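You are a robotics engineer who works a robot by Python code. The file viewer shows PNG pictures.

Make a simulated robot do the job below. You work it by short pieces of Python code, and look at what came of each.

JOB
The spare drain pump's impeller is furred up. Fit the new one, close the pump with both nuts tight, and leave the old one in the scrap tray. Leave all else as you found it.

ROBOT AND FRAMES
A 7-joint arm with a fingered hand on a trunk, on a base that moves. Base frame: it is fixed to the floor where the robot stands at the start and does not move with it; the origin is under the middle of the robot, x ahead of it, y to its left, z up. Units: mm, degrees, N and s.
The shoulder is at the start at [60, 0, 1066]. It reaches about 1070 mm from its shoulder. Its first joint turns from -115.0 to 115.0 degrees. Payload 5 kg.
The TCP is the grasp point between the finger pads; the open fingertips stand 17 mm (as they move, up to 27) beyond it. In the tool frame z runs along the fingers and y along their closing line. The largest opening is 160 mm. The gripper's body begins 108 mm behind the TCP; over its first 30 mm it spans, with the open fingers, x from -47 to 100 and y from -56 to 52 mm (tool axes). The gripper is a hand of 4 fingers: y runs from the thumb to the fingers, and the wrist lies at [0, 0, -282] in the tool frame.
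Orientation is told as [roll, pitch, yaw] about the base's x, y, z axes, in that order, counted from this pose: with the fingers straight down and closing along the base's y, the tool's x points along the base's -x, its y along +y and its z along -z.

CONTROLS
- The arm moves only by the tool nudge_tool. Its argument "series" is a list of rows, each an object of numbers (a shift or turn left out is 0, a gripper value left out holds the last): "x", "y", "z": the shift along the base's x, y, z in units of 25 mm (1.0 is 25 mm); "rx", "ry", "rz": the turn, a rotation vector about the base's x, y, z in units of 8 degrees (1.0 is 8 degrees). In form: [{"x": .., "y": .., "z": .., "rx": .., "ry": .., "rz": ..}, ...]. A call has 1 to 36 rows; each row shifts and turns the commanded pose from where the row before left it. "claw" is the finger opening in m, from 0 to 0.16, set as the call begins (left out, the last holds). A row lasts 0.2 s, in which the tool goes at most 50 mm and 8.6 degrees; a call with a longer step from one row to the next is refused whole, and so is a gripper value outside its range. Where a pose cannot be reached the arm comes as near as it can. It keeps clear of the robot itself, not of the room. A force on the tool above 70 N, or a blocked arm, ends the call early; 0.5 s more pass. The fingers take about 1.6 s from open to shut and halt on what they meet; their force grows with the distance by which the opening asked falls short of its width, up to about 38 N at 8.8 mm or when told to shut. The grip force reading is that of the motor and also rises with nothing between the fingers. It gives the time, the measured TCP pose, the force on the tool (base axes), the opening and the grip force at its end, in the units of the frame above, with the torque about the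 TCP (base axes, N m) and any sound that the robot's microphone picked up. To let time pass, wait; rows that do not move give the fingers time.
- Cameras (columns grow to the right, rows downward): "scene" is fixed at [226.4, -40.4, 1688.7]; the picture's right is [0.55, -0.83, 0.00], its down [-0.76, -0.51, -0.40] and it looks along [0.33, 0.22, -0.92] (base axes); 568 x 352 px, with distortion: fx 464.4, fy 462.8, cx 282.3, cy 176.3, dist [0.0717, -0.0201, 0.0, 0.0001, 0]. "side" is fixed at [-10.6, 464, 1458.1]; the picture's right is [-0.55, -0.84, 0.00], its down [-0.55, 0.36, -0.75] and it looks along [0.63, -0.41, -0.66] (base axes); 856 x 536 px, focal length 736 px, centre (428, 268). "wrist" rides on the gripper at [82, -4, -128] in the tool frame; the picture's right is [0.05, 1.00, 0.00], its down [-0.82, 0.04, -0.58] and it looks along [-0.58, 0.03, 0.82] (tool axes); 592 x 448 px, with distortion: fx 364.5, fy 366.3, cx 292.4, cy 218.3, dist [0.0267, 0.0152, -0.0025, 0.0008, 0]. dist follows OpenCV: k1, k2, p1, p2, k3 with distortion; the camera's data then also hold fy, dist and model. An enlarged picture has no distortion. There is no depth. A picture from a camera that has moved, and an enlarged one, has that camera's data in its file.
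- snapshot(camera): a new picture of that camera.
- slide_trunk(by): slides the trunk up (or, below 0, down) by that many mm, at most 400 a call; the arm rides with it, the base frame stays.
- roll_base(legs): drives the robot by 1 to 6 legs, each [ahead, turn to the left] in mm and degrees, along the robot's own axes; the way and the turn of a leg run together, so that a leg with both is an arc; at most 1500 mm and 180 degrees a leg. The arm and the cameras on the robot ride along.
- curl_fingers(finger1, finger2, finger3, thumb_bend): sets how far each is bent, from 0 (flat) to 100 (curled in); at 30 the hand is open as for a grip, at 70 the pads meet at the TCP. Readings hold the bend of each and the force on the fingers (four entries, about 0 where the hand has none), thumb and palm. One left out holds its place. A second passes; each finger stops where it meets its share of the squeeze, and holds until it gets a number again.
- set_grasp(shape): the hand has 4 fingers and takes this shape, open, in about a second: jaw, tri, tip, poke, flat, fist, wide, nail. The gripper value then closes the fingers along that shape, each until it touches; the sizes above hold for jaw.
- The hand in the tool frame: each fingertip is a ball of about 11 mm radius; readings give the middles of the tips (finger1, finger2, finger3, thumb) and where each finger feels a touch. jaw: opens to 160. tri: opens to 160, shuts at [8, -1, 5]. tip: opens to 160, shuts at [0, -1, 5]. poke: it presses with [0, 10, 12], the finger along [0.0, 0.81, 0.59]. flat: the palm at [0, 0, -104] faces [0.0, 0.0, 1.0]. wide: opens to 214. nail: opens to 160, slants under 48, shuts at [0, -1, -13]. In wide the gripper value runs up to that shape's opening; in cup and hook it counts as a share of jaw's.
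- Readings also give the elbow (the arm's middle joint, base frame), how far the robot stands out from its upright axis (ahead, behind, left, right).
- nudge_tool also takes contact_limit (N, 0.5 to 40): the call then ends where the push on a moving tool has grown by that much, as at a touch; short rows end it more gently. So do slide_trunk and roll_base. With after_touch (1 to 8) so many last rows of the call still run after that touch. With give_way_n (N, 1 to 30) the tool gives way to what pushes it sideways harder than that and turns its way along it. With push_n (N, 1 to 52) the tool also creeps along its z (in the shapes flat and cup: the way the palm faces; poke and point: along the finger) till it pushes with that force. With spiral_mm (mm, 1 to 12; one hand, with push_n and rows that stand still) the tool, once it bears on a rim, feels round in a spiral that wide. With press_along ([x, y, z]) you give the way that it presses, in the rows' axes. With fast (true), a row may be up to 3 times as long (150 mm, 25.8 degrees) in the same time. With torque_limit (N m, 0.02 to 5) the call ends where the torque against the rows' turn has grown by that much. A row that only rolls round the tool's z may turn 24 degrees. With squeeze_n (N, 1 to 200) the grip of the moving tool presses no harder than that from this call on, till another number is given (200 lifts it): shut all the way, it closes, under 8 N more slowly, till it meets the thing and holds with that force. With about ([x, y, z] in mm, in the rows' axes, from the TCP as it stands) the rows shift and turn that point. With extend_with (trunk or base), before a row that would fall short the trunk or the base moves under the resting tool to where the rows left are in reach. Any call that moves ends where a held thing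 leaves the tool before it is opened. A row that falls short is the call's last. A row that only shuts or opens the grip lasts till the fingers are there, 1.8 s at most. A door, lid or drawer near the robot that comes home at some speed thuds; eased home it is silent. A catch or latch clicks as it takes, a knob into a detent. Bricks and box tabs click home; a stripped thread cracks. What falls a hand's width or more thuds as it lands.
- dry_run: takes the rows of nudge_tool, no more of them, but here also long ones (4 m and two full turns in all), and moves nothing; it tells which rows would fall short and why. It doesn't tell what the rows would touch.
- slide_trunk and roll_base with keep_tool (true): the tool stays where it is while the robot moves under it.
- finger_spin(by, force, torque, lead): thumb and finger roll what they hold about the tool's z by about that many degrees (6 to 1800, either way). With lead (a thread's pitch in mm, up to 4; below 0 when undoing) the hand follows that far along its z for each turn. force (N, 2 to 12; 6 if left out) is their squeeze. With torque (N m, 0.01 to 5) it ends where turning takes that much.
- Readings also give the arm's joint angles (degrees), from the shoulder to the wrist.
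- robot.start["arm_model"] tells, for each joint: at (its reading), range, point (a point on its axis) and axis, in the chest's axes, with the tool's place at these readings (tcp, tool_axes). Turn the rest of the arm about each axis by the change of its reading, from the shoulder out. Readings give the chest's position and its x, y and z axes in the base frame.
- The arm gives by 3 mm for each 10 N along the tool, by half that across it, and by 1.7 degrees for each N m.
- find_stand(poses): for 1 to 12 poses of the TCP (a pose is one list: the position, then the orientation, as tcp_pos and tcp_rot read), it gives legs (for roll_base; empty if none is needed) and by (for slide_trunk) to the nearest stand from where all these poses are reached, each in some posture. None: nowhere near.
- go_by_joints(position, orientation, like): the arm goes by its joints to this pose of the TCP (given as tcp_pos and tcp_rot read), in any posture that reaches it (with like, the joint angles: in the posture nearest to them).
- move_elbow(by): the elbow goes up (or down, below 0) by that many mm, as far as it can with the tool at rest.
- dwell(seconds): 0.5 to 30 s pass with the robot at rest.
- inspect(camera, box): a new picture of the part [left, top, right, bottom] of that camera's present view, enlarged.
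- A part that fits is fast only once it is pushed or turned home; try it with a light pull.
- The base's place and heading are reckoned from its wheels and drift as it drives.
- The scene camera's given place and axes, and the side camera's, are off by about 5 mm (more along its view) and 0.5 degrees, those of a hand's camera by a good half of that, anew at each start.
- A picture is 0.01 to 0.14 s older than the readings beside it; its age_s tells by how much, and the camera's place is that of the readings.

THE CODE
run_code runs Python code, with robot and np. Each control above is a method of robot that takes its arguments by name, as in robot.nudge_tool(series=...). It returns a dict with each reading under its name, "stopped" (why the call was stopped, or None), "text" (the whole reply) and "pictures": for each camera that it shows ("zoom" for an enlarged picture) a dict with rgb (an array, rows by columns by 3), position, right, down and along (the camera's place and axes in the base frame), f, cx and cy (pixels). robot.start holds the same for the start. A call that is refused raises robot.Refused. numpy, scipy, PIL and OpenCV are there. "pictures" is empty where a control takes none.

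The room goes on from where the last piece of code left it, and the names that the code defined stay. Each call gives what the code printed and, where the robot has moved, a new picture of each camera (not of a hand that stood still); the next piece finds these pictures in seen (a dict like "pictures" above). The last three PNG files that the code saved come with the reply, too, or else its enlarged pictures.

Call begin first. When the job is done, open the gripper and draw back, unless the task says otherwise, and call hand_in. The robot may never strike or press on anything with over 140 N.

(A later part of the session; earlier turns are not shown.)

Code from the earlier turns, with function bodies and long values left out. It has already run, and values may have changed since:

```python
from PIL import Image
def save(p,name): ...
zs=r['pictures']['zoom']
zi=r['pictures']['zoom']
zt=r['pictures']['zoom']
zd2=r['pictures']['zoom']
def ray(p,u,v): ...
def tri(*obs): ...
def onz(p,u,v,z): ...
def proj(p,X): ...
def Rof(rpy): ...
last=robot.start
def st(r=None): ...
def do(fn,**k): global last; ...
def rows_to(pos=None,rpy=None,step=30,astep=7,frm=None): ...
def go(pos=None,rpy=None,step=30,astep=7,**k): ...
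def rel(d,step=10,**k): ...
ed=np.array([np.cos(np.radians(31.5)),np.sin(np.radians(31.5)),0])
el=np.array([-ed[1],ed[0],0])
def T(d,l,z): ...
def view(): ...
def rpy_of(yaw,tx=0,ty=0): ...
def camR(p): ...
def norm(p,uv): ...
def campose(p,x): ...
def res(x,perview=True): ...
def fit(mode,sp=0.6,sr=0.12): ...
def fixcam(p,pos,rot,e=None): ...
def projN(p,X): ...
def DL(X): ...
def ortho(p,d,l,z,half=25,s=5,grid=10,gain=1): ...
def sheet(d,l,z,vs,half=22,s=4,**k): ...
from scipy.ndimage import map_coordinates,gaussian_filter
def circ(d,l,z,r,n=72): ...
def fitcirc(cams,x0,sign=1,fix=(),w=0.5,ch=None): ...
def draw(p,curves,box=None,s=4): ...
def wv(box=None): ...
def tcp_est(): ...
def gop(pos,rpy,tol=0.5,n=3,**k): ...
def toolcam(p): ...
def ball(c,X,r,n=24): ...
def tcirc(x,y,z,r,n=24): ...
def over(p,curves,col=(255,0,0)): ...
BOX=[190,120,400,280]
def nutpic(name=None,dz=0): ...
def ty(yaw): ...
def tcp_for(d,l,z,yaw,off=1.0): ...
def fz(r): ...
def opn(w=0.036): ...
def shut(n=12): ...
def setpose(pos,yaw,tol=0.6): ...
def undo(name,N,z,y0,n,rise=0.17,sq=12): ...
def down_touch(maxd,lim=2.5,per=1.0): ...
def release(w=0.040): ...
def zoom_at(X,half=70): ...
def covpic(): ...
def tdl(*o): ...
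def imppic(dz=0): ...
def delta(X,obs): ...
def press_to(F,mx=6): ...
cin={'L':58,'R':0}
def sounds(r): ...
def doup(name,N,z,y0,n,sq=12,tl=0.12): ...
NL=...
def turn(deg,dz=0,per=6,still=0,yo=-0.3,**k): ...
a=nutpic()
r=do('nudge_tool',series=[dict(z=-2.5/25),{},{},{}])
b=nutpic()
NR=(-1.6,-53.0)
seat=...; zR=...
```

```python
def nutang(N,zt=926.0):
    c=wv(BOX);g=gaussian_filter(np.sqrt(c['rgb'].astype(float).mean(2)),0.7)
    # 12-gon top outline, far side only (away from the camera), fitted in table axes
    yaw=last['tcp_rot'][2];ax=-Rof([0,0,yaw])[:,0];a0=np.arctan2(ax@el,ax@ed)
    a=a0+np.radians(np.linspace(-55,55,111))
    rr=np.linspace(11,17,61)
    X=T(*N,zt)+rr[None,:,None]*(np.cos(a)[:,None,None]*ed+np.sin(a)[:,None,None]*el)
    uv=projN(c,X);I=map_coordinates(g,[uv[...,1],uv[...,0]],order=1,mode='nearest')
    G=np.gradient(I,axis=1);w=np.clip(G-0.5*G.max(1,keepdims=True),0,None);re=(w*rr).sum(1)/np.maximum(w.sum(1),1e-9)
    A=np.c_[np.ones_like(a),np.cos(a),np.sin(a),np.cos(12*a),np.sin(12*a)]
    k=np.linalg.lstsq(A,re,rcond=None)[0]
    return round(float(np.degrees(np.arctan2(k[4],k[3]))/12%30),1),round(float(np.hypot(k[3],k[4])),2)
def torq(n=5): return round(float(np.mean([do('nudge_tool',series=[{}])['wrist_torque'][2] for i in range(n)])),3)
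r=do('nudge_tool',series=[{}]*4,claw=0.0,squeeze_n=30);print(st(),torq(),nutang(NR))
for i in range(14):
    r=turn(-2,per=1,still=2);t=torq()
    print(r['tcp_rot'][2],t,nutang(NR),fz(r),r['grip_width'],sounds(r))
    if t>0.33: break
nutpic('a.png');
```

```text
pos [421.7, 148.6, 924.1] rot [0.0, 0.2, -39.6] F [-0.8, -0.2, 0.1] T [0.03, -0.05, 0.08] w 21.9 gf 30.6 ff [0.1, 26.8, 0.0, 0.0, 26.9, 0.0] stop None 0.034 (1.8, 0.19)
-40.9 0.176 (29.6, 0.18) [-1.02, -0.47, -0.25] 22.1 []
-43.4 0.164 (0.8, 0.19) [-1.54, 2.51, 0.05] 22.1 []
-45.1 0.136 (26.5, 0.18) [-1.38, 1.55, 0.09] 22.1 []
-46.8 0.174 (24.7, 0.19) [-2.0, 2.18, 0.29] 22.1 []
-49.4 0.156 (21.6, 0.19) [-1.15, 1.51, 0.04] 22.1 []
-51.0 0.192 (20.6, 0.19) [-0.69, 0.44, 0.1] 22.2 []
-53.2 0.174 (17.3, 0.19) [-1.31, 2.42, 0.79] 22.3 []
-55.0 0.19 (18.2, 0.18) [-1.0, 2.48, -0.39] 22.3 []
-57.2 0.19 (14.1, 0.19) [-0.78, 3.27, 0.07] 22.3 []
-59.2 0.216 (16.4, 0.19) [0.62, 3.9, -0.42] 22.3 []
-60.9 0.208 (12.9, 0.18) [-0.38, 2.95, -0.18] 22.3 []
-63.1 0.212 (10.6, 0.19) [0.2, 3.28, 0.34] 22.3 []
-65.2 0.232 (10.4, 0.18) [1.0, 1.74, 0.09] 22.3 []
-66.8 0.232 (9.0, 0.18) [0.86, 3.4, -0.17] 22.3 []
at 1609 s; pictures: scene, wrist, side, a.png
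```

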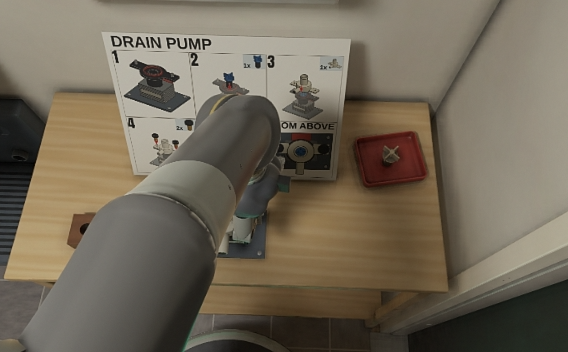

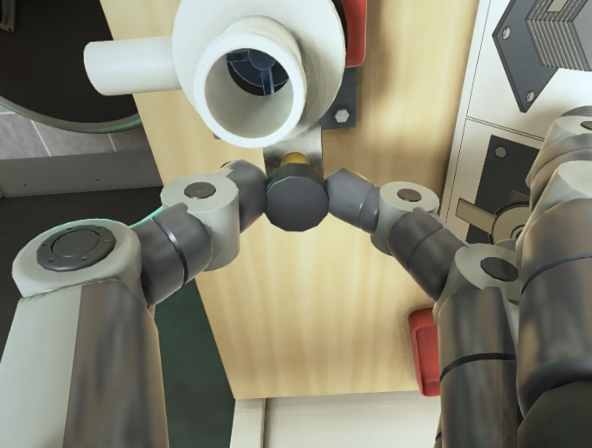

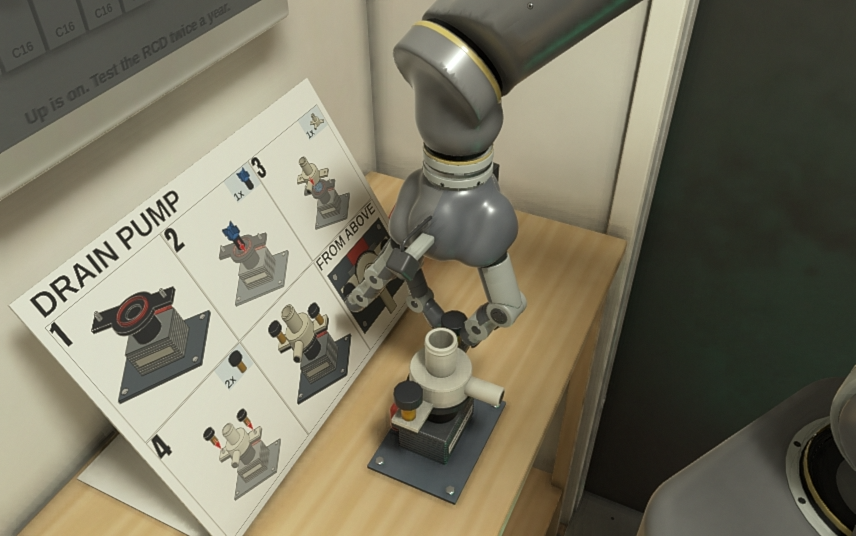

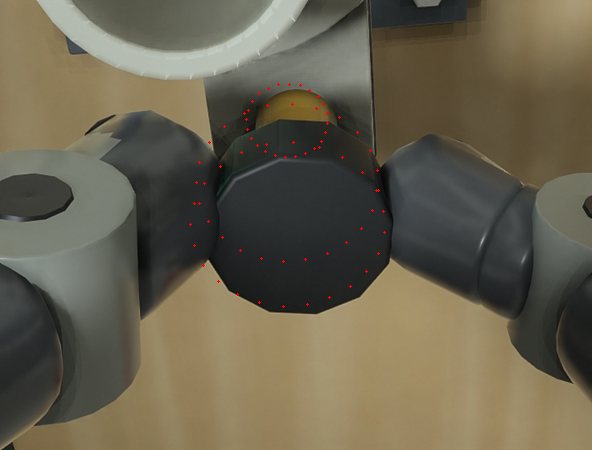

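```python
def tighten(N,y0,y1,stop,z=924.6,step=4,sq=34):
    opn();turn(y0-last['tcp_rot'][2],per=10)
    setpose(tcp_for(*N,z,y0,0.3),y0)
    shut(12);r=do('nudge_tool',series=[{}]*4,claw=0.0,squeeze_n=sq);print('grip',r['tcp_rot'][2],r['grip_width'],torq(),nutang(N))
    best=0
    while last['tcp_rot'][2]-step>y1-1:
        r=turn(-step,per=1,still=1);sn=sounds(r);t=torq(4)
        print(r['tcp_rot'][2],t,nutang(N),r['contact_force'],r['grip_width'],sn)
        if t>stop or sn or t<best-0.1: break
        best=max(best,t)
    return t
t=tighten(NR,-13.3,-73.3,0.45)
nutpic('a.png');
```

```text
grip -13.6 22.4 -0.044 (6.6, 0.19)
-16.9 0.19 (4.5, 0.19) [-0.7, -2.4, 0.1] 22.4 []
-21.0 0.232 (1.7, 0.19) [0.3, -0.3, 0.9] 22.4 []
-25.1 0.223 (0.4, 0.18) [-0.9, -1.9, -0.3] 22.7 []
-29.1 0.27 (26.3, 0.18) [1.5, -2.8, 0.4] 22.5 []
-33.0 0.283 (23.2, 0.18) [1.6, -4.0, 0.5] 22.5 []
-36.9 0.28 (20.4, 0.18) [1.8, -2.3, 0.1] 22.5 []
-41.0 0.305 (15.1, 0.19) [1.3, -3.8, 0.0] 22.5 []
-44.8 0.315 (11.1, 0.18) [0.9, -3.5, -0.1] 23.2 []
-48.9 0.345 (8.7, 0.18) [-0.1, -4.0, -0.5] 23.2 []
-52.6 0.285 (7.6, 0.18) [-0.3, -1.4, 0.1] 23.2 []
-56.9 0.382 (5.6, 0.18) [0.3, -0.7, 0.7] 23.2 []
-60.7 0.368 (29.3, 0.18) [2.3, 1.0, -0.2] 22.6 []
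-64.8 0.395 (24.9, 0.18) [2.5, -2.4, -0.2] 22.3 []
-68.9 0.4 (22.5, 0.17) [1.9, -2.2, 0.2] 22.2 []
-73.0 0.415 (18.8, 0.17) [2.0, -2.4, 0.6] 22.2 []
at 1652 s; pictures: scene, wrist, side, a.png
```

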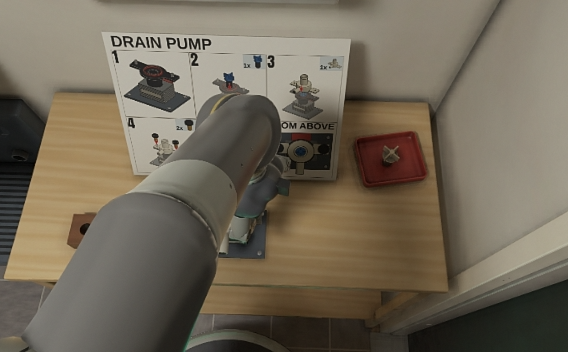

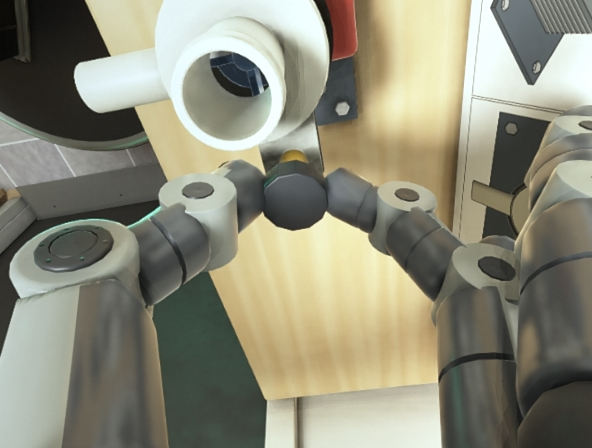

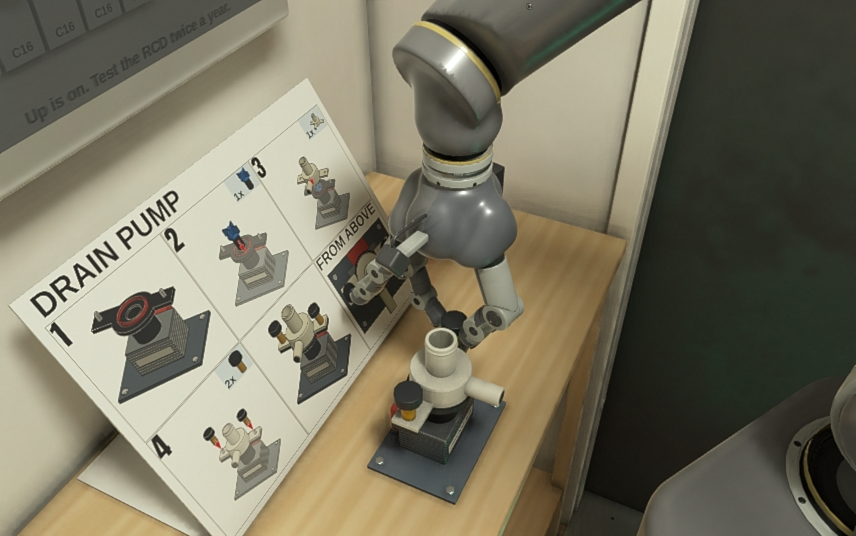

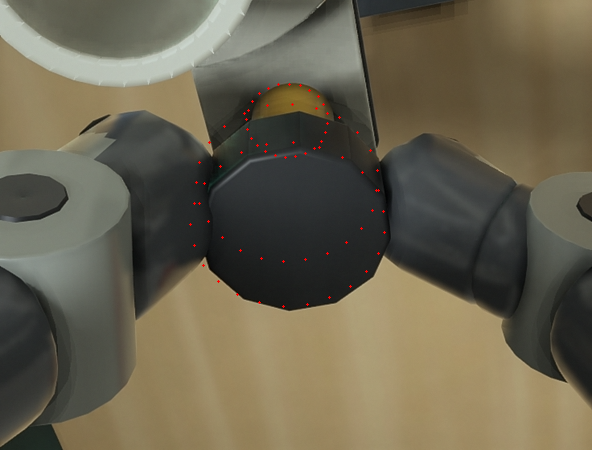

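```python
t=tighten(NR,-24,-73.3,0.53,step=3,sq=38)
nutpic('a.png');
```

```text
grip -24.0 22.7 -0.004 (13.9, 0.18)
-27.0 0.188 (11.5, 0.18) [0.0, 0.0, 0.7] 22.7 []
-29.5 0.32 (14.3, 0.19) [0.8, -2.2, 0.2] 22.6 []
-32.4 0.398 (13.9, 0.19) [-0.4, -4.2, 0.1] 22.6 []
-35.4 0.438 (11.7, 0.19) [-0.8, -3.3, 0.0] 22.6 []
-38.5 0.457 (10.3, 0.19) [0.0, -2.4, 0.4] 22.6 []
-41.3 0.472 (6.8, 0.19) [1.0, -2.9, 0.0] 22.6 []
-44.4 0.443 (4.9, 0.19) [0.6, -3.9, 0.3] 23.1 []
-47.6 0.477 (0.8, 0.18) [-1.6, -4.0, -0.3] 23.1 []
-50.4 0.492 (0.0, 0.19) [-1.0, -6.0, 0.1] 23.1 []
-53.5 0.482 (27.7, 0.18) [1.4, -4.7, -0.2] 23.1 []
-56.4 0.51 (23.8, 0.19) [0.4, -3.0, 1.6] 23.1 []
-59.4 0.427 (26.5, 0.19) [-1.9, -4.1, -0.1] 23.1 []
-62.4 0.275 (28.0, 0.18) [-1.4, -0.1, -0.1] 23.2 []
at 1687 s; pictures: scene, wrist, side, a.png
```

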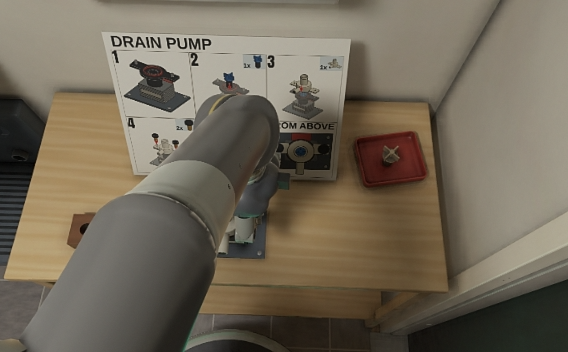

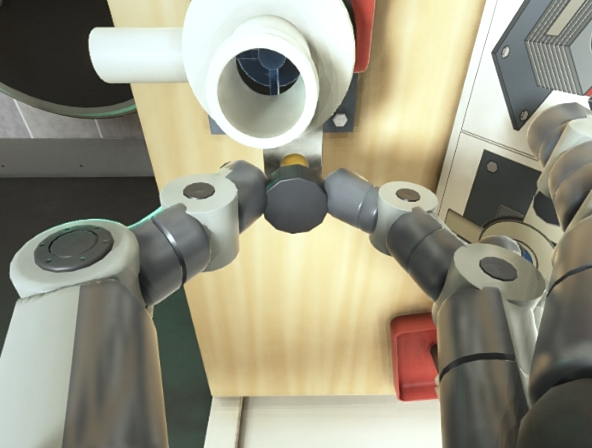

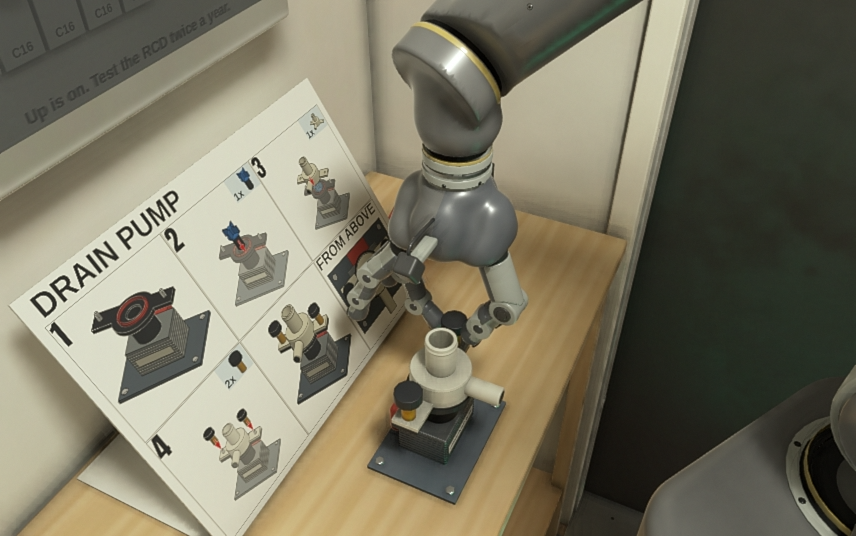

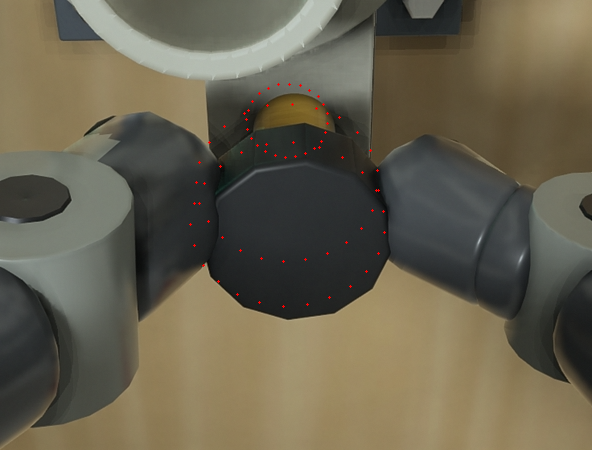

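```python
opn();print(nutang(NR))
t=tighten(NR,-17,-50,0.47,step=2,sq=38)
print(t)
opn(0.040);print(nutang(NR))
nutpic('a.png');
```

```text
(27.3, 0.18)
grip -17.4 22.6 -0.032 (24.2, 0.19)
-18.7 0.14 (25.1, 0.19) [-0.4, -1.1, 0.1] 22.6 []
-20.8 0.303 (22.6, 0.19) [0.8, -2.7, -0.3] 22.6 []
-22.4 0.43 (25.4, 0.19) [-0.1, -2.1, 0.5] 22.6 []
-24.4 0.54 (24.5, 0.19) [-1.9, -4.2, -0.3] 22.6 []
0.54
(25.4, 0.18)
at 1705 s; pictures: scene, wrist, side, a.png
```

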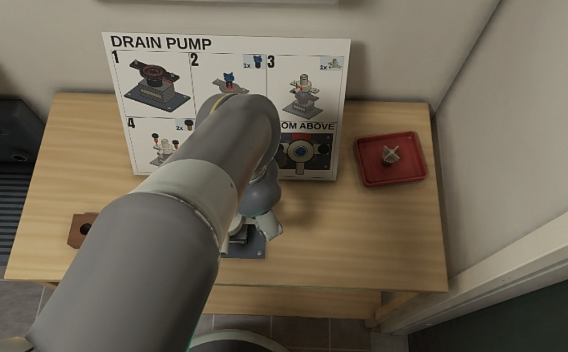

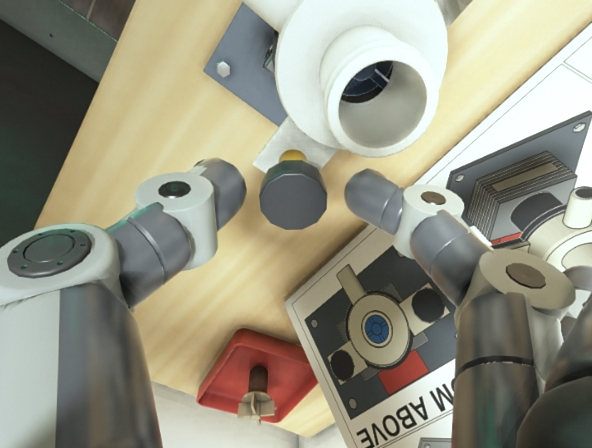

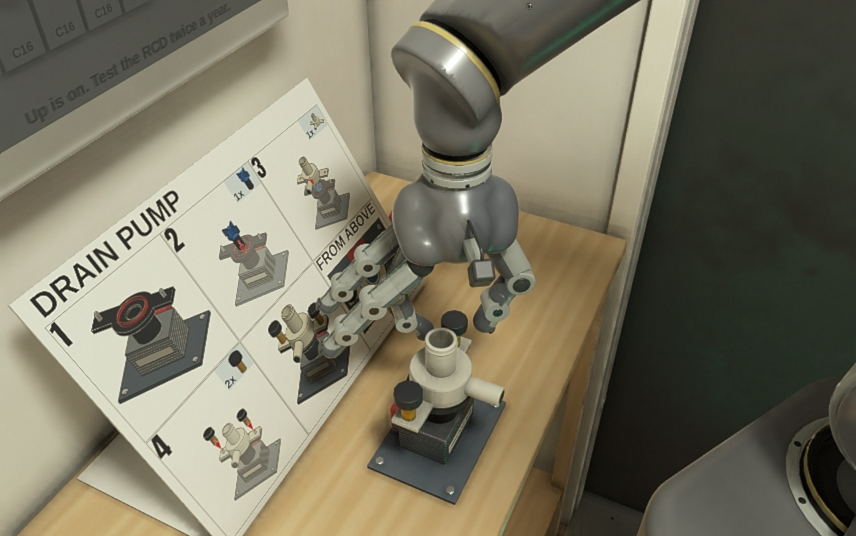

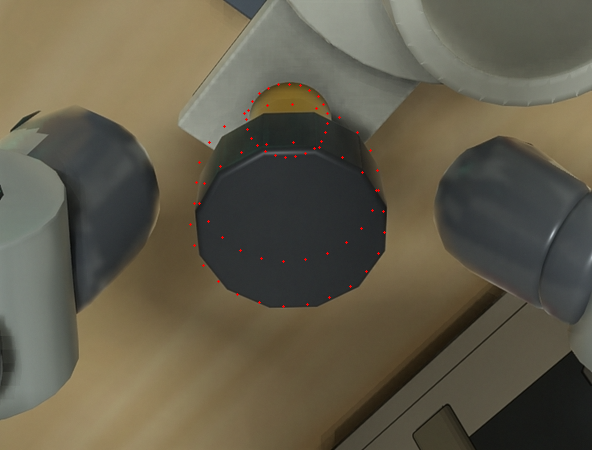

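```python
rel([0,0,20],step=5);rel([0,0,45],step=15)
go(tcp_for(*NL,990,-43.3,0.3),[0,0,-43.3],step=20)
gop(tcp_for(*NL,955,-43.3,0.3),[0,0,-43.3],step=15)
gop(tcp_for(*NL,924.6,-43.3,0.3),[0,0,-43.3],step=6,contact_limit=4)
if not last['stopped']:
    t=tighten(NL,-43.3,-103.3,0.5,step=5,sq=36)
nutpic('a.png');
```

```text
pos [423.2, 149.5, 945.5] rot [-0.1, 0.2, -25.1] F [-0.7, 0.3, 0.0] T [0.03, 0.01, 0.0] w 40.9 gf 0.0 ff [0.0, 0.0, 0.0, 0.0, 0.1, 0.0] stop None
pos [423.7, 149.8, 987.4] rot [-0.1, 0.2, -25.1] F [0.1, 0.9, -0.1] T [-0.02, 0.02, -0.03] w 40.9 gf 0.2 ff [0.0, 0.0, 0.1, 0.1, 0.0, 0.0] stop None
pos [368.5, 238.6, 992.0] rot [0.0, -0.4, -43.9] F [-0.1, 0.1, 0.2] T [-0.01, -0.04, 0.0] w 40.9 gf 0.0 ff [0.1, 0.0, 0.0, 0.1, 0.0, 0.0] stop None
pos [367.1, 238.1, 956.6] rot [0.0, 0.0, -42.8] F [-0.5, -0.6, 0.1] T [0.01, 0.01, -0.02] w 40.9 gf 0.1 ff [0.0, 0.1, 0.0, 0.0, 0.1, 0.0] stop None
  -> [ -0.5  51.4 955.2] [0.0, 0.1, -43.3] [0.2, 0.1, -0.6] None
pos [368.1, 238.7, 923.6] rot [0.0, 0.1, -43.3] F [0.5, 0.9, 0.4] T [-0.05, 0.01, -0.04] w 40.9 gf 0.0 ff [0.1, 0.0, 0.0, 0.1, 0.1, 0.1] stop None
  -> [ -0.7  51.3 924.8] [0.0, 0.1, -43.3] [-0.6, -0.2, -0.3] None
grip -43.3 22.9 0.016 (17.6, 0.46)
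-47.9 0.14 (17.1, 0.23) [-1.6, 1.2, 1.4] 22.9 []
-53.0 0.163 (28.6, 0.28) [-0.8, 0.2, -0.1] 22.9 []
-58.0 0.185 (25.4, 0.25) [-2.5, 3.7, -1.3] 22.9 []
-62.9 0.205 (24.4, 0.2) [-2.8, 2.0, 0.0] 22.9 []
-67.8 0.2 (18.1, 0.19) [-1.1, 2.9, -0.5] 22.9 []
-72.7 0.237 (14.9, 0.17) [2.0, 1.3, 0.1] 23.0 []
-77.4 0.253 (10.3, 0.14) [0.7, 3.7, -0.6] 23.1 []
-82.5 0.283 (6.1, 0.13) [1.0, 4.3, 0.1] 23.2 []
-87.4 0.283 (8.2, 0.27) [0.0, 4.4, 0.0] 23.5 []
-92.6 0.31 (19.9, 0.51) [1.7, 4.6, -0.2] 23.5 []
-97.2 0.318 (25.6, 0.45) [2.2, 1.7, 0.1] 23.5 []
-102.5 0.318 (2.5, 0.15) [2.2, 1.9, 1.4] 23.6 []
at 1751 s; pictures: scene, wrist, side, a.png
```

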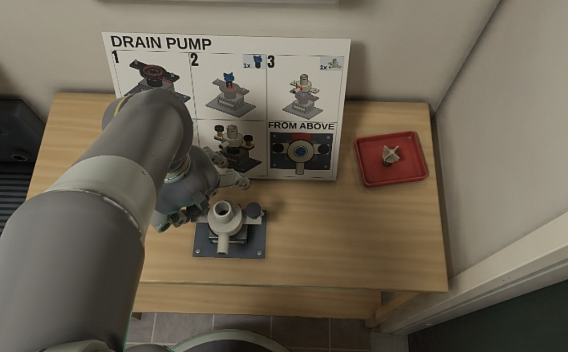

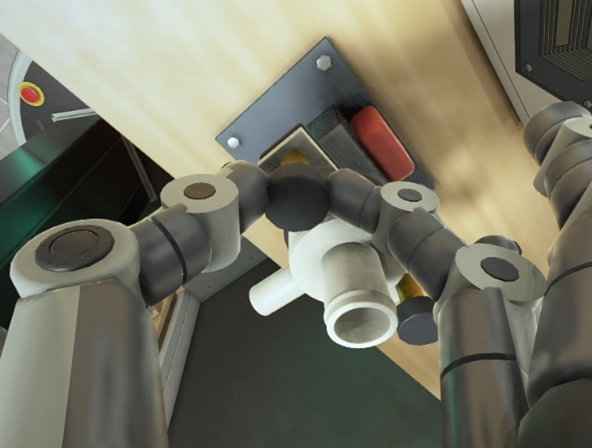

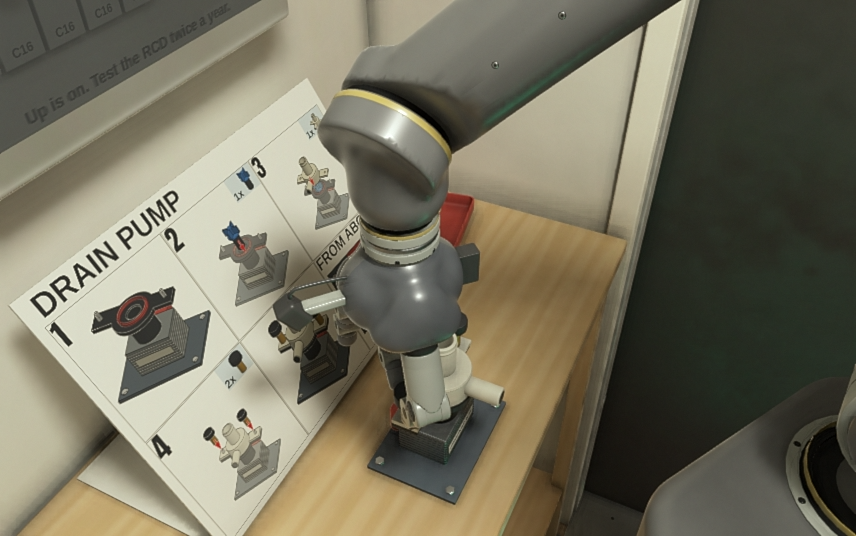

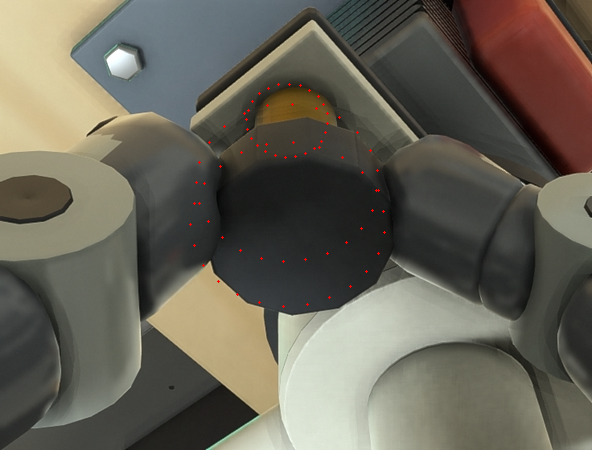

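```python
t=tighten(NL,-43.3,-103.3,0.51,step=4,sq=38)
nutpic('a.png');
```

```text
grip -43.3 22.2 0.018 (18.4, 0.58)
-47.0 0.273 (18.9, 0.28) [-1.5, 1.0, -0.5] 22.2 []
-51.0 0.36 (25.0, 0.09) [-0.7, -0.7, -0.3] 22.2 []
-54.7 0.353 (18.9, 0.1) [-0.1, 0.4, -0.4] 22.2 []
-59.0 0.37 (27.9, 0.06) [-2.1, 1.6, 0.2] 22.2 []
-63.0 0.35 (29.7, 0.18) [-3.3, 2.7, -0.4] 22.2 []
-67.0 0.392 (28.6, 0.14) [1.6, 0.7, -0.4] 21.8 []
-70.8 0.42 (23.0, 0.16) [0.1, -0.7, -0.6] 21.8 []
-74.7 0.417 (20.5, 0.1) [0.8, 0.6, -1.0] 21.8 []
-78.7 0.43 (19.7, 0.17) [1.3, 3.2, 0.1] 21.8 []
-82.8 0.462 (16.3, 0.21) [2.8, 1.9, -0.7] 21.8 []
-86.8 0.472 (12.3, 0.27) [1.3, 1.4, 0.1] 22.2 []
-90.8 0.472 (14.3, 0.28) [1.5, 2.7, -1.0] 22.2 []
-94.4 0.508 (16.3, 0.07) [2.3, 4.3, 0.2] 22.2 []
-98.5 0.508 (0.6, 0.18) [2.1, 3.4, -0.3] 22.2 []
-102.5 0.525 (4.6, 0.3) [2.1, 1.2, 0.4] 22.2 []
at 1794 s; pictures: scene, wrist, side, a.png
```

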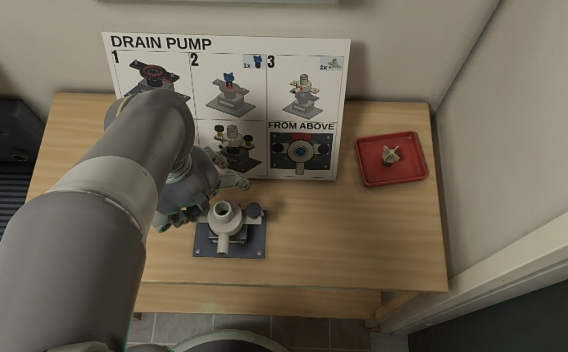

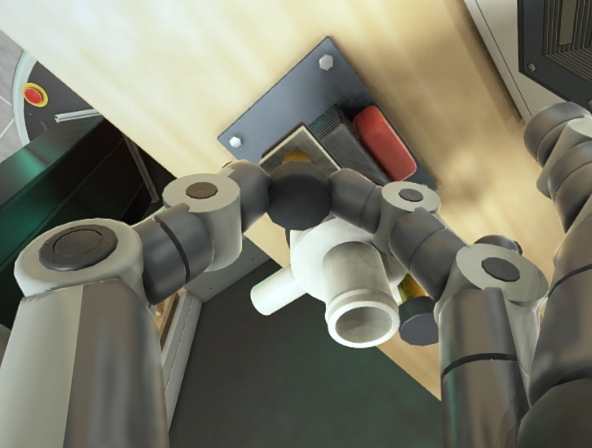

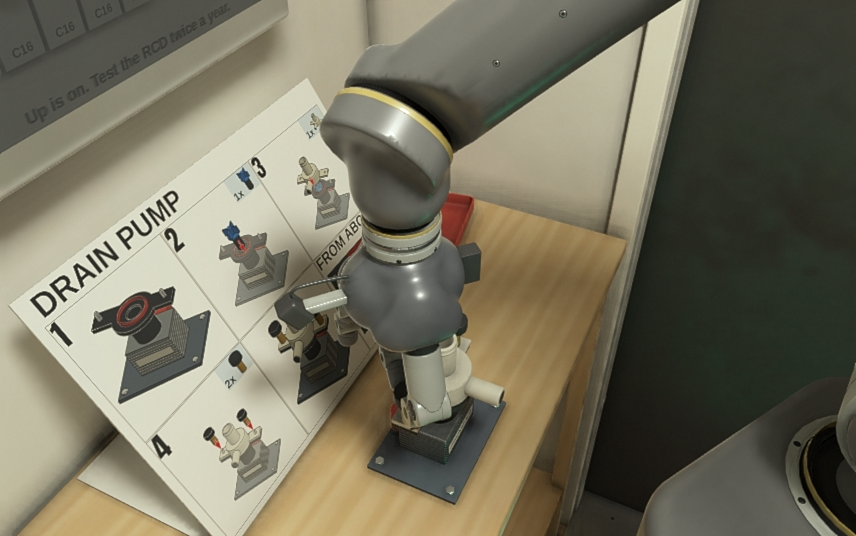

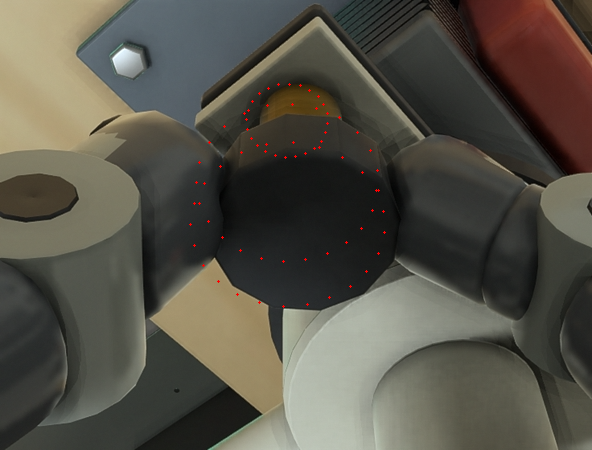

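```python
print('L');t=tighten(NL,-58,-76,0.42,step=1.5,sq=38)
opn(0.040);rel([0,0,20],step=5);rel([0,0,45],step=15)
go(tcp_for(*NR,990,-47,0.3),[0,0,-47],step=20)
gop(tcp_for(*NR,955,-47,0.3),[0,0,-47],step=15)
gop(tcp_for(*NR,924.6,-47,0.3),[0,0,-47],step=6,contact_limit=4)
print('R');t=tighten(NR,-47,-65,0.42,step=1.5,sq=38)
opn(0.040);rel([0,0,20],step=5);rel([0,0,55],step=15)
```

```text
L
grip -58.2 21.9 -0.006 (29.1, 0.19)
-59.6 0.085 (0.7, 0.16) [-3.0, 1.7, -0.1] 21.7 []
-60.8 0.212 (29.5, 0.19) [-2.5, -0.4, -0.3] 21.7 []
-61.9 0.27 (0.7, 0.25) [-1.3, 1.4, -0.2] 21.7 []
-63.2 0.395 (0.7, 0.2) [-1.7, 2.8, 1.6] 21.7 []
-64.7 0.465 (2.0, 0.23) [-2.3, 1.7, 0.5] 21.7 []
pos [369.7, 237.9, 945.9] rot [0.0, 0.0, -65.5] F [0.9, 0.3, 0.1] T [-0.01, 0.02, 0.04] w 39.5 gf 0.1 ff [0.1, 0.0, 0.0, 0.1, 0.1, 0.0] stop None
pos [368.1, 236.8, 990.2] rot [0.0, 0.0, -65.5] F [0.5, -0.1, -0.6] T [0.02, 0.01, -0.01] w 39.5 gf 0.1 ff [0.0, 0.0, 0.0, 0.0, 0.0, 0.0] stop None
pos [425.0, 150.0, 990.0] rot [0.0, -0.1, -47.0] F [-0.1, 0.0, 0.7] T [-0.04, -0.01, 0.01] w 39.5 gf 0.1 ff [0.0, 0.0, 0.0, 0.0, 0.0, 0.1] stop None
pos [421.2, 149.1, 954.6] rot [-0.1, -0.2, -47.2] F [-0.5, 0.3, 0.5] T [0.03, 0.01, 0.0] w 39.5 gf 0.1 ff [0.1, 0.1, 0.1, 0.0, 0.0, 0.1] stop None
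  -> [ -1.  -52.4 954.3] [0.0, 0.1, -47.3] [-0.4, 0.0, -0.7] None
pos [421.9, 149.4, 926.4] rot [0.0, 0.0, -46.6] F [-0.3, 0.4, -0.3] T [-0.01, 0.03, 0.0] w 39.5 gf 0.0 ff [0.0, 0.0, 0.1, 0.0, 0.1, 0.1] stop None
  -> [ -1.4 -53.3 921.9] [0.0, 0.0, -47.0] [-0.3, 0.4, 0.1] None
R
grip -46.6 23.0 -0.004 (25.7, 0.19)
-48.2 0.155 (25.7, 0.19) [-2.5, -1.6, 0.1] 23.0 []
-49.3 0.258 (24.9, 0.19) [-3.2, -2.0, -0.1] 23.0 []
-50.8 0.34 (23.0, 0.19) [-1.7, -0.6, -1.1] 23.0 []
-52.3 0.407 (25.4, 0.18) [-2.4, -2.7, 0.2] 23.0 []
-53.7 0.398 (24.9, 0.18) [-2.5, 2.2, -0.4] 23.0 []
-55.1 0.42 (21.3, 0.19) [-0.3, -0.2, 0.5] 22.8 []
-56.7 0.445 (23.3, 0.19) [0.1, -1.3, -0.5] 22.8 []
pos [423.5, 149.2, 944.5] rot [0.0, -0.2, -57.3] F [-1.0, 0.6, 0.1] T [-0.05, 0.0, -0.01] w 40.7 gf 0.1 ff [0.1, 0.0, 0.0, 0.1, 0.0, 0.0] stop None
pos [422.6, 149.2, 998.3] rot [-0.1, -0.2, -57.2] F [0.2, 0.2, -0.1] T [0.02, 0.0, 0.02] w 40.7 gf 0.1 ff [0.0, 0.1, 0.0, 0.0, 0.0, 0.1] stop None
at 1848 s; pictures: scene, wrist, side, 2276_zoom.png, 2282_zoom.png, 2288_zoom.png
```

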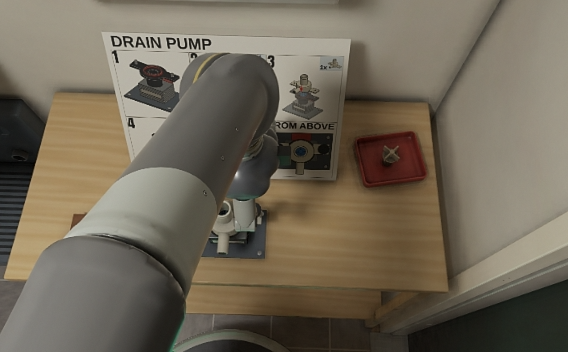

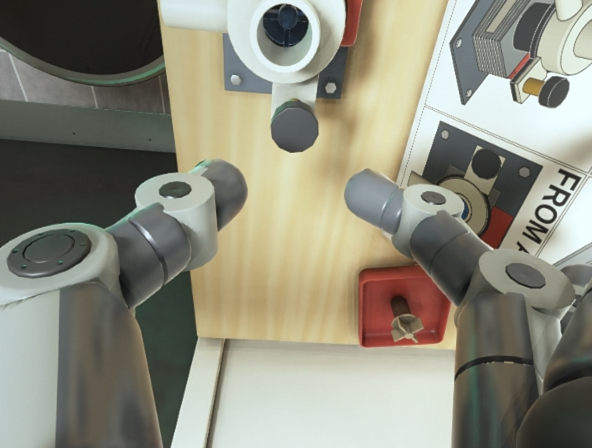

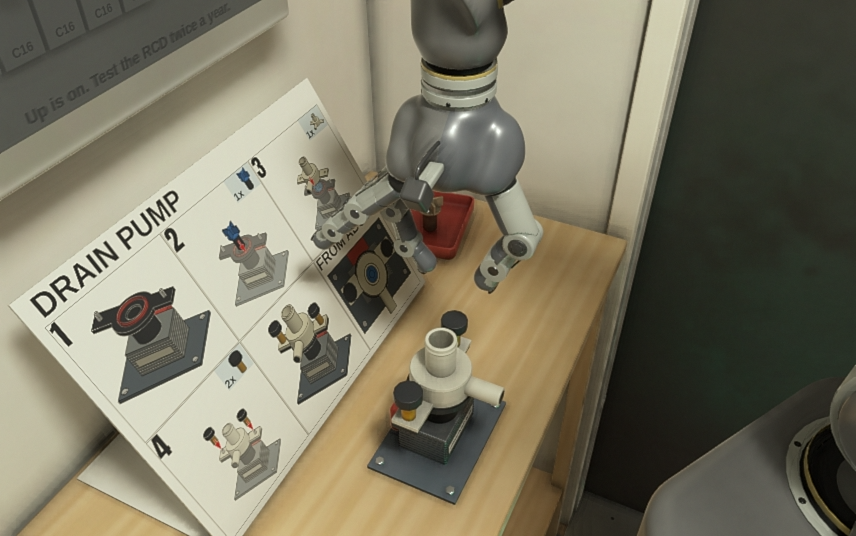

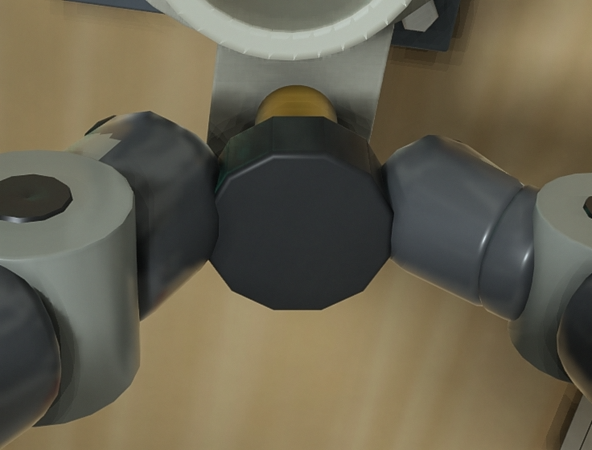

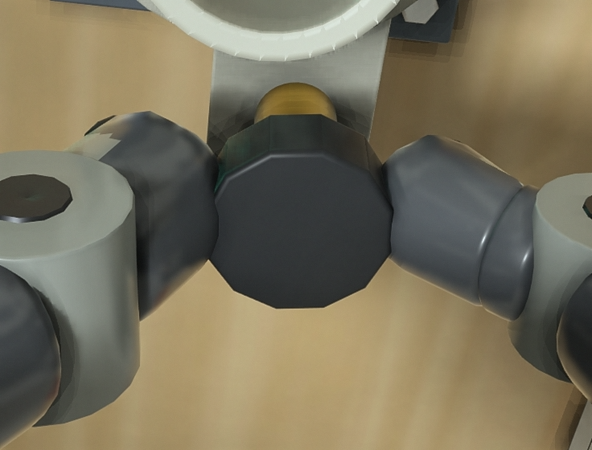

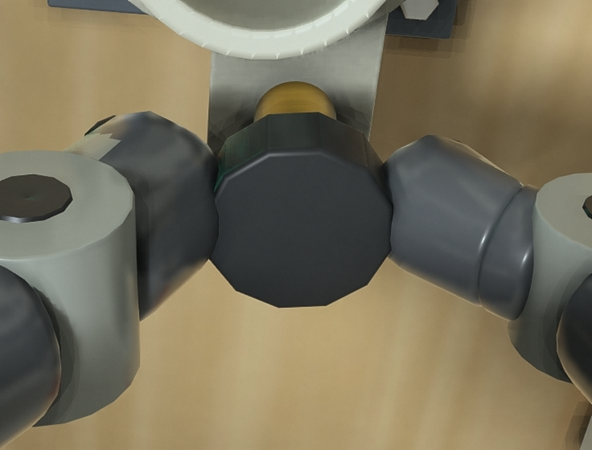

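```python
go(T(-20,-70,1080),[0,0,-30],step=25)
go([370,-90,1080],[0,0,0],step=25)
do('set_grasp',shape='jaw');do('nudge_tool',series=[{}]*4,claw=0.16,squeeze_n=200);print(st())
do('dwell',seconds=2)
a=robot.inspect(camera='side',box=[370,300,510,440])['pictures']['zoom']['rgb']
Image.fromarray(np.hstack([zd2['rgb'],a])).save('a.png')
b=robot.inspect(camera='scene',box=[175,190,285,265])['pictures']['zoom']['rgb']
c=robot.inspect(camera='scene',box=[335,115,455,200])['pictures']['zoom']['rgb']
d=robot.inspect(camera='scene',box=[50,200,130,260])['pictures']['zoom']['rgb']
Image.fromarray(np.vstack([np.hstack([zs['rgb'][:350],zt['rgb'][:350],zi['rgb'][:350]]),np.hstack([b[:350],c[:350],d[:350]])])).save('b.png')
```

```text
pos [415.1, 123.1, 1082.7] rot [0.1, 0.0, -30.3] F [0.1, 0.5, -0.6] T [-0.02, 0.03, 0.0] w 40.9 gf 0.3 ff [0.1, 0.1, 0.0, 0.0, 0.0, 0.0] stop None
pos [370.3, -87.8, 1078.5] rot [0.1, 0.3, 0.2] F [-0.6, -0.2, 0.6] T [0.01, 0.01, 0.02] w 40.9 gf 0.0 ff [0.1, 0.0, 0.0, 0.0, 0.0, 0.1] stop None
pos [370.5, -87.7, 1078.5] rot [0.0, 0.3, 0.0] F [0.3, -0.1, 0.0] T [0.01, 0.01, 0.02] w 159.1 gf 0.0 ff [0.0, 0.0, 0.0, 0.0, 0.0, 0.1] stop None
at 1856 s; pictures: scene, wrist, side, a.png, b.png
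```

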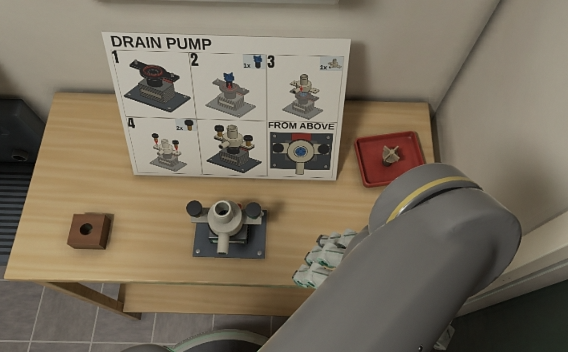

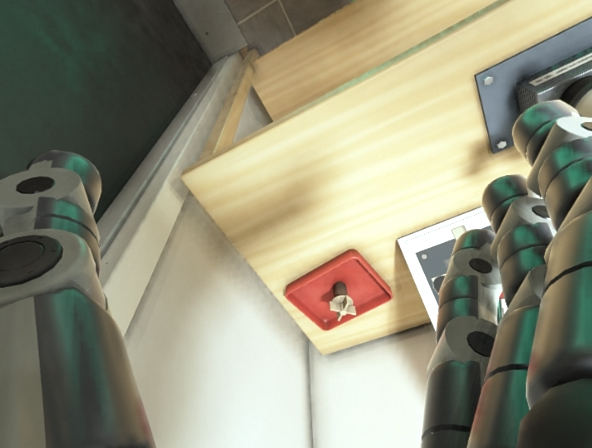

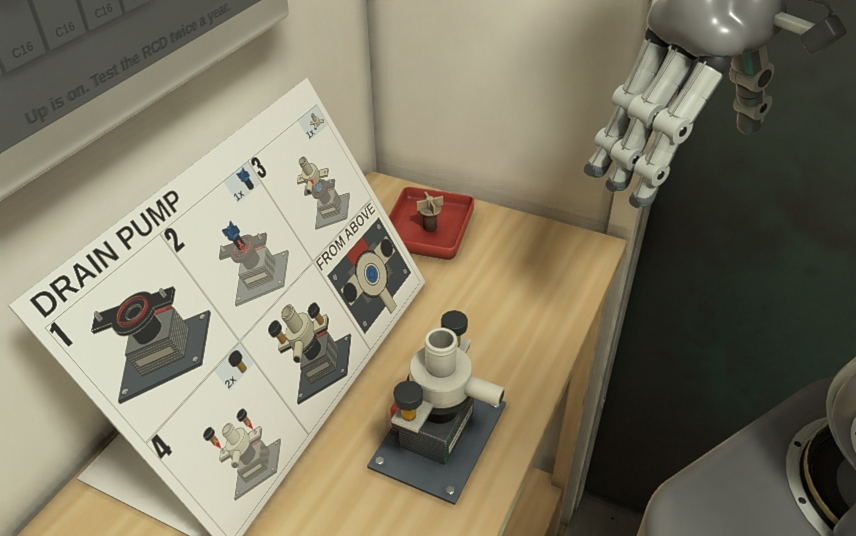

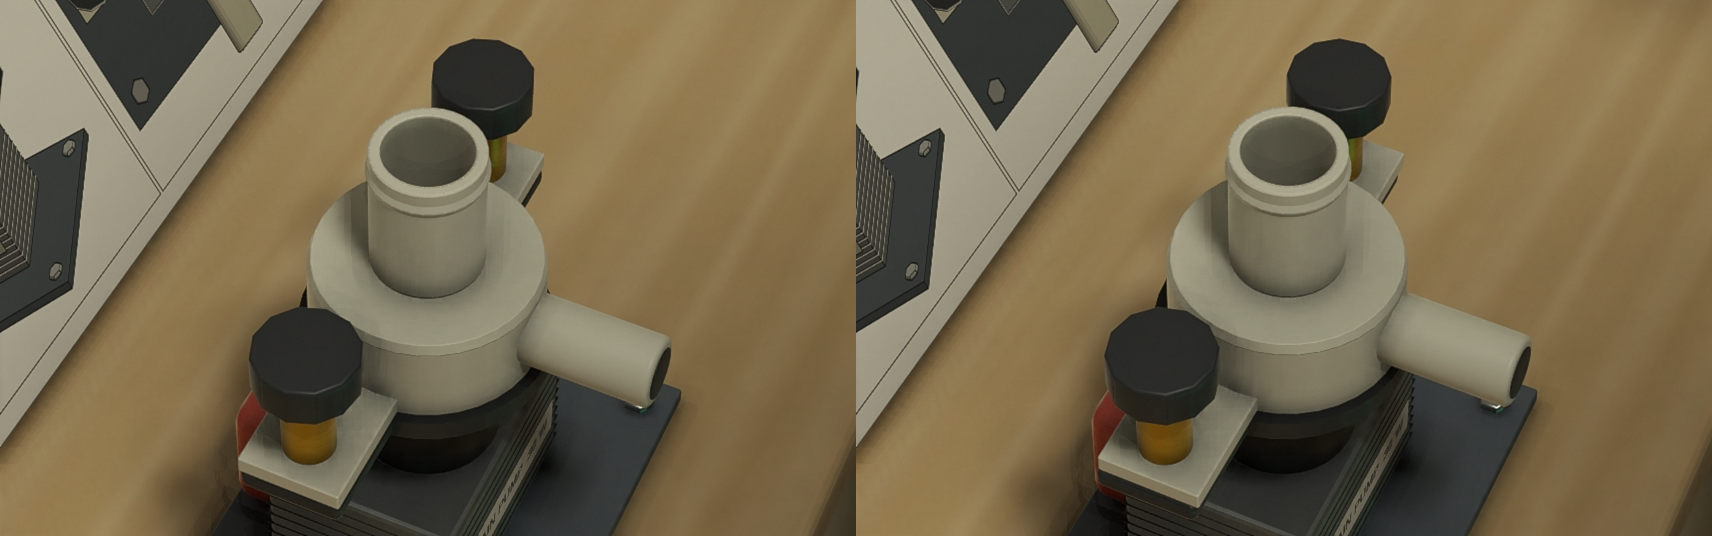

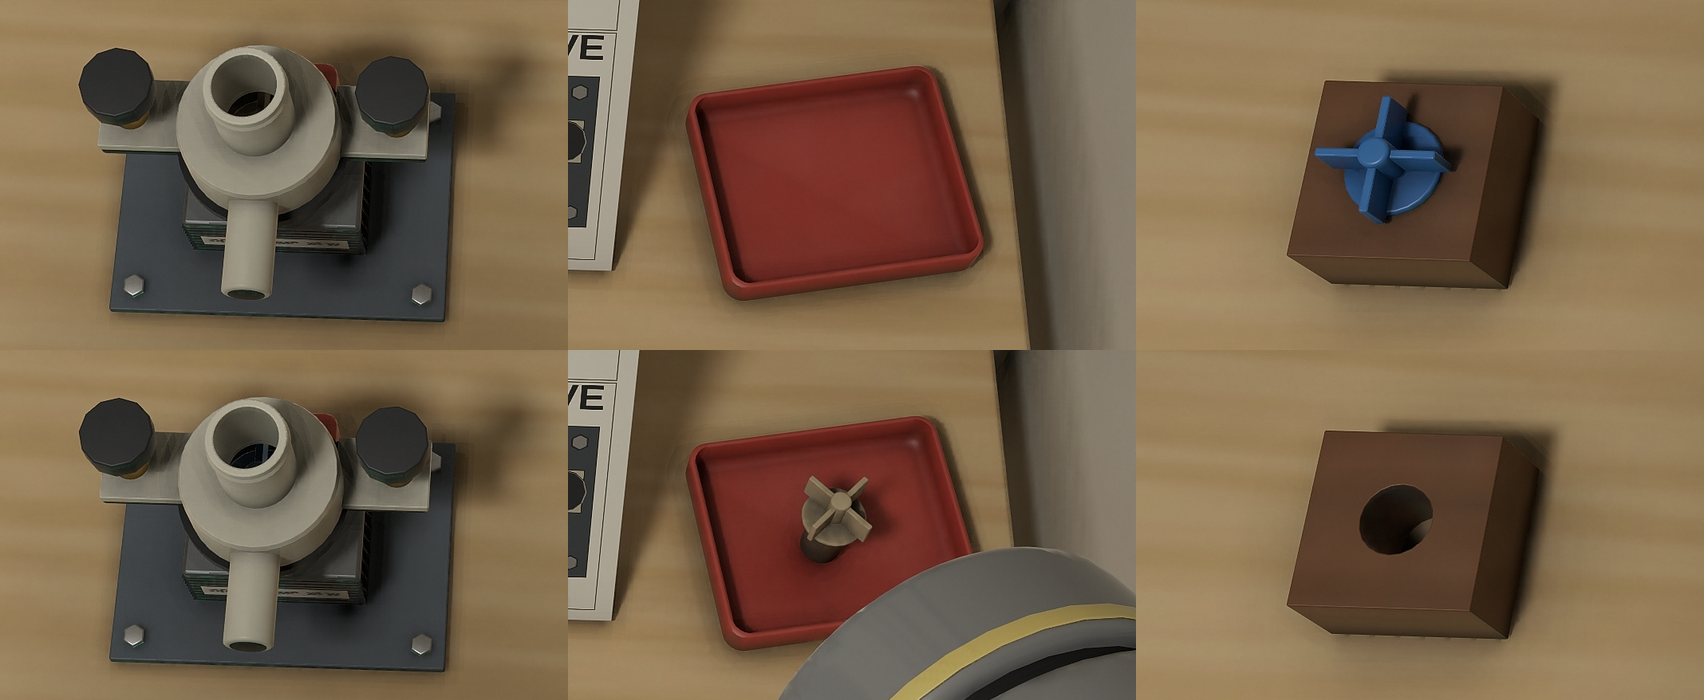

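Request:
hand_in()

```text
Handed in.
```

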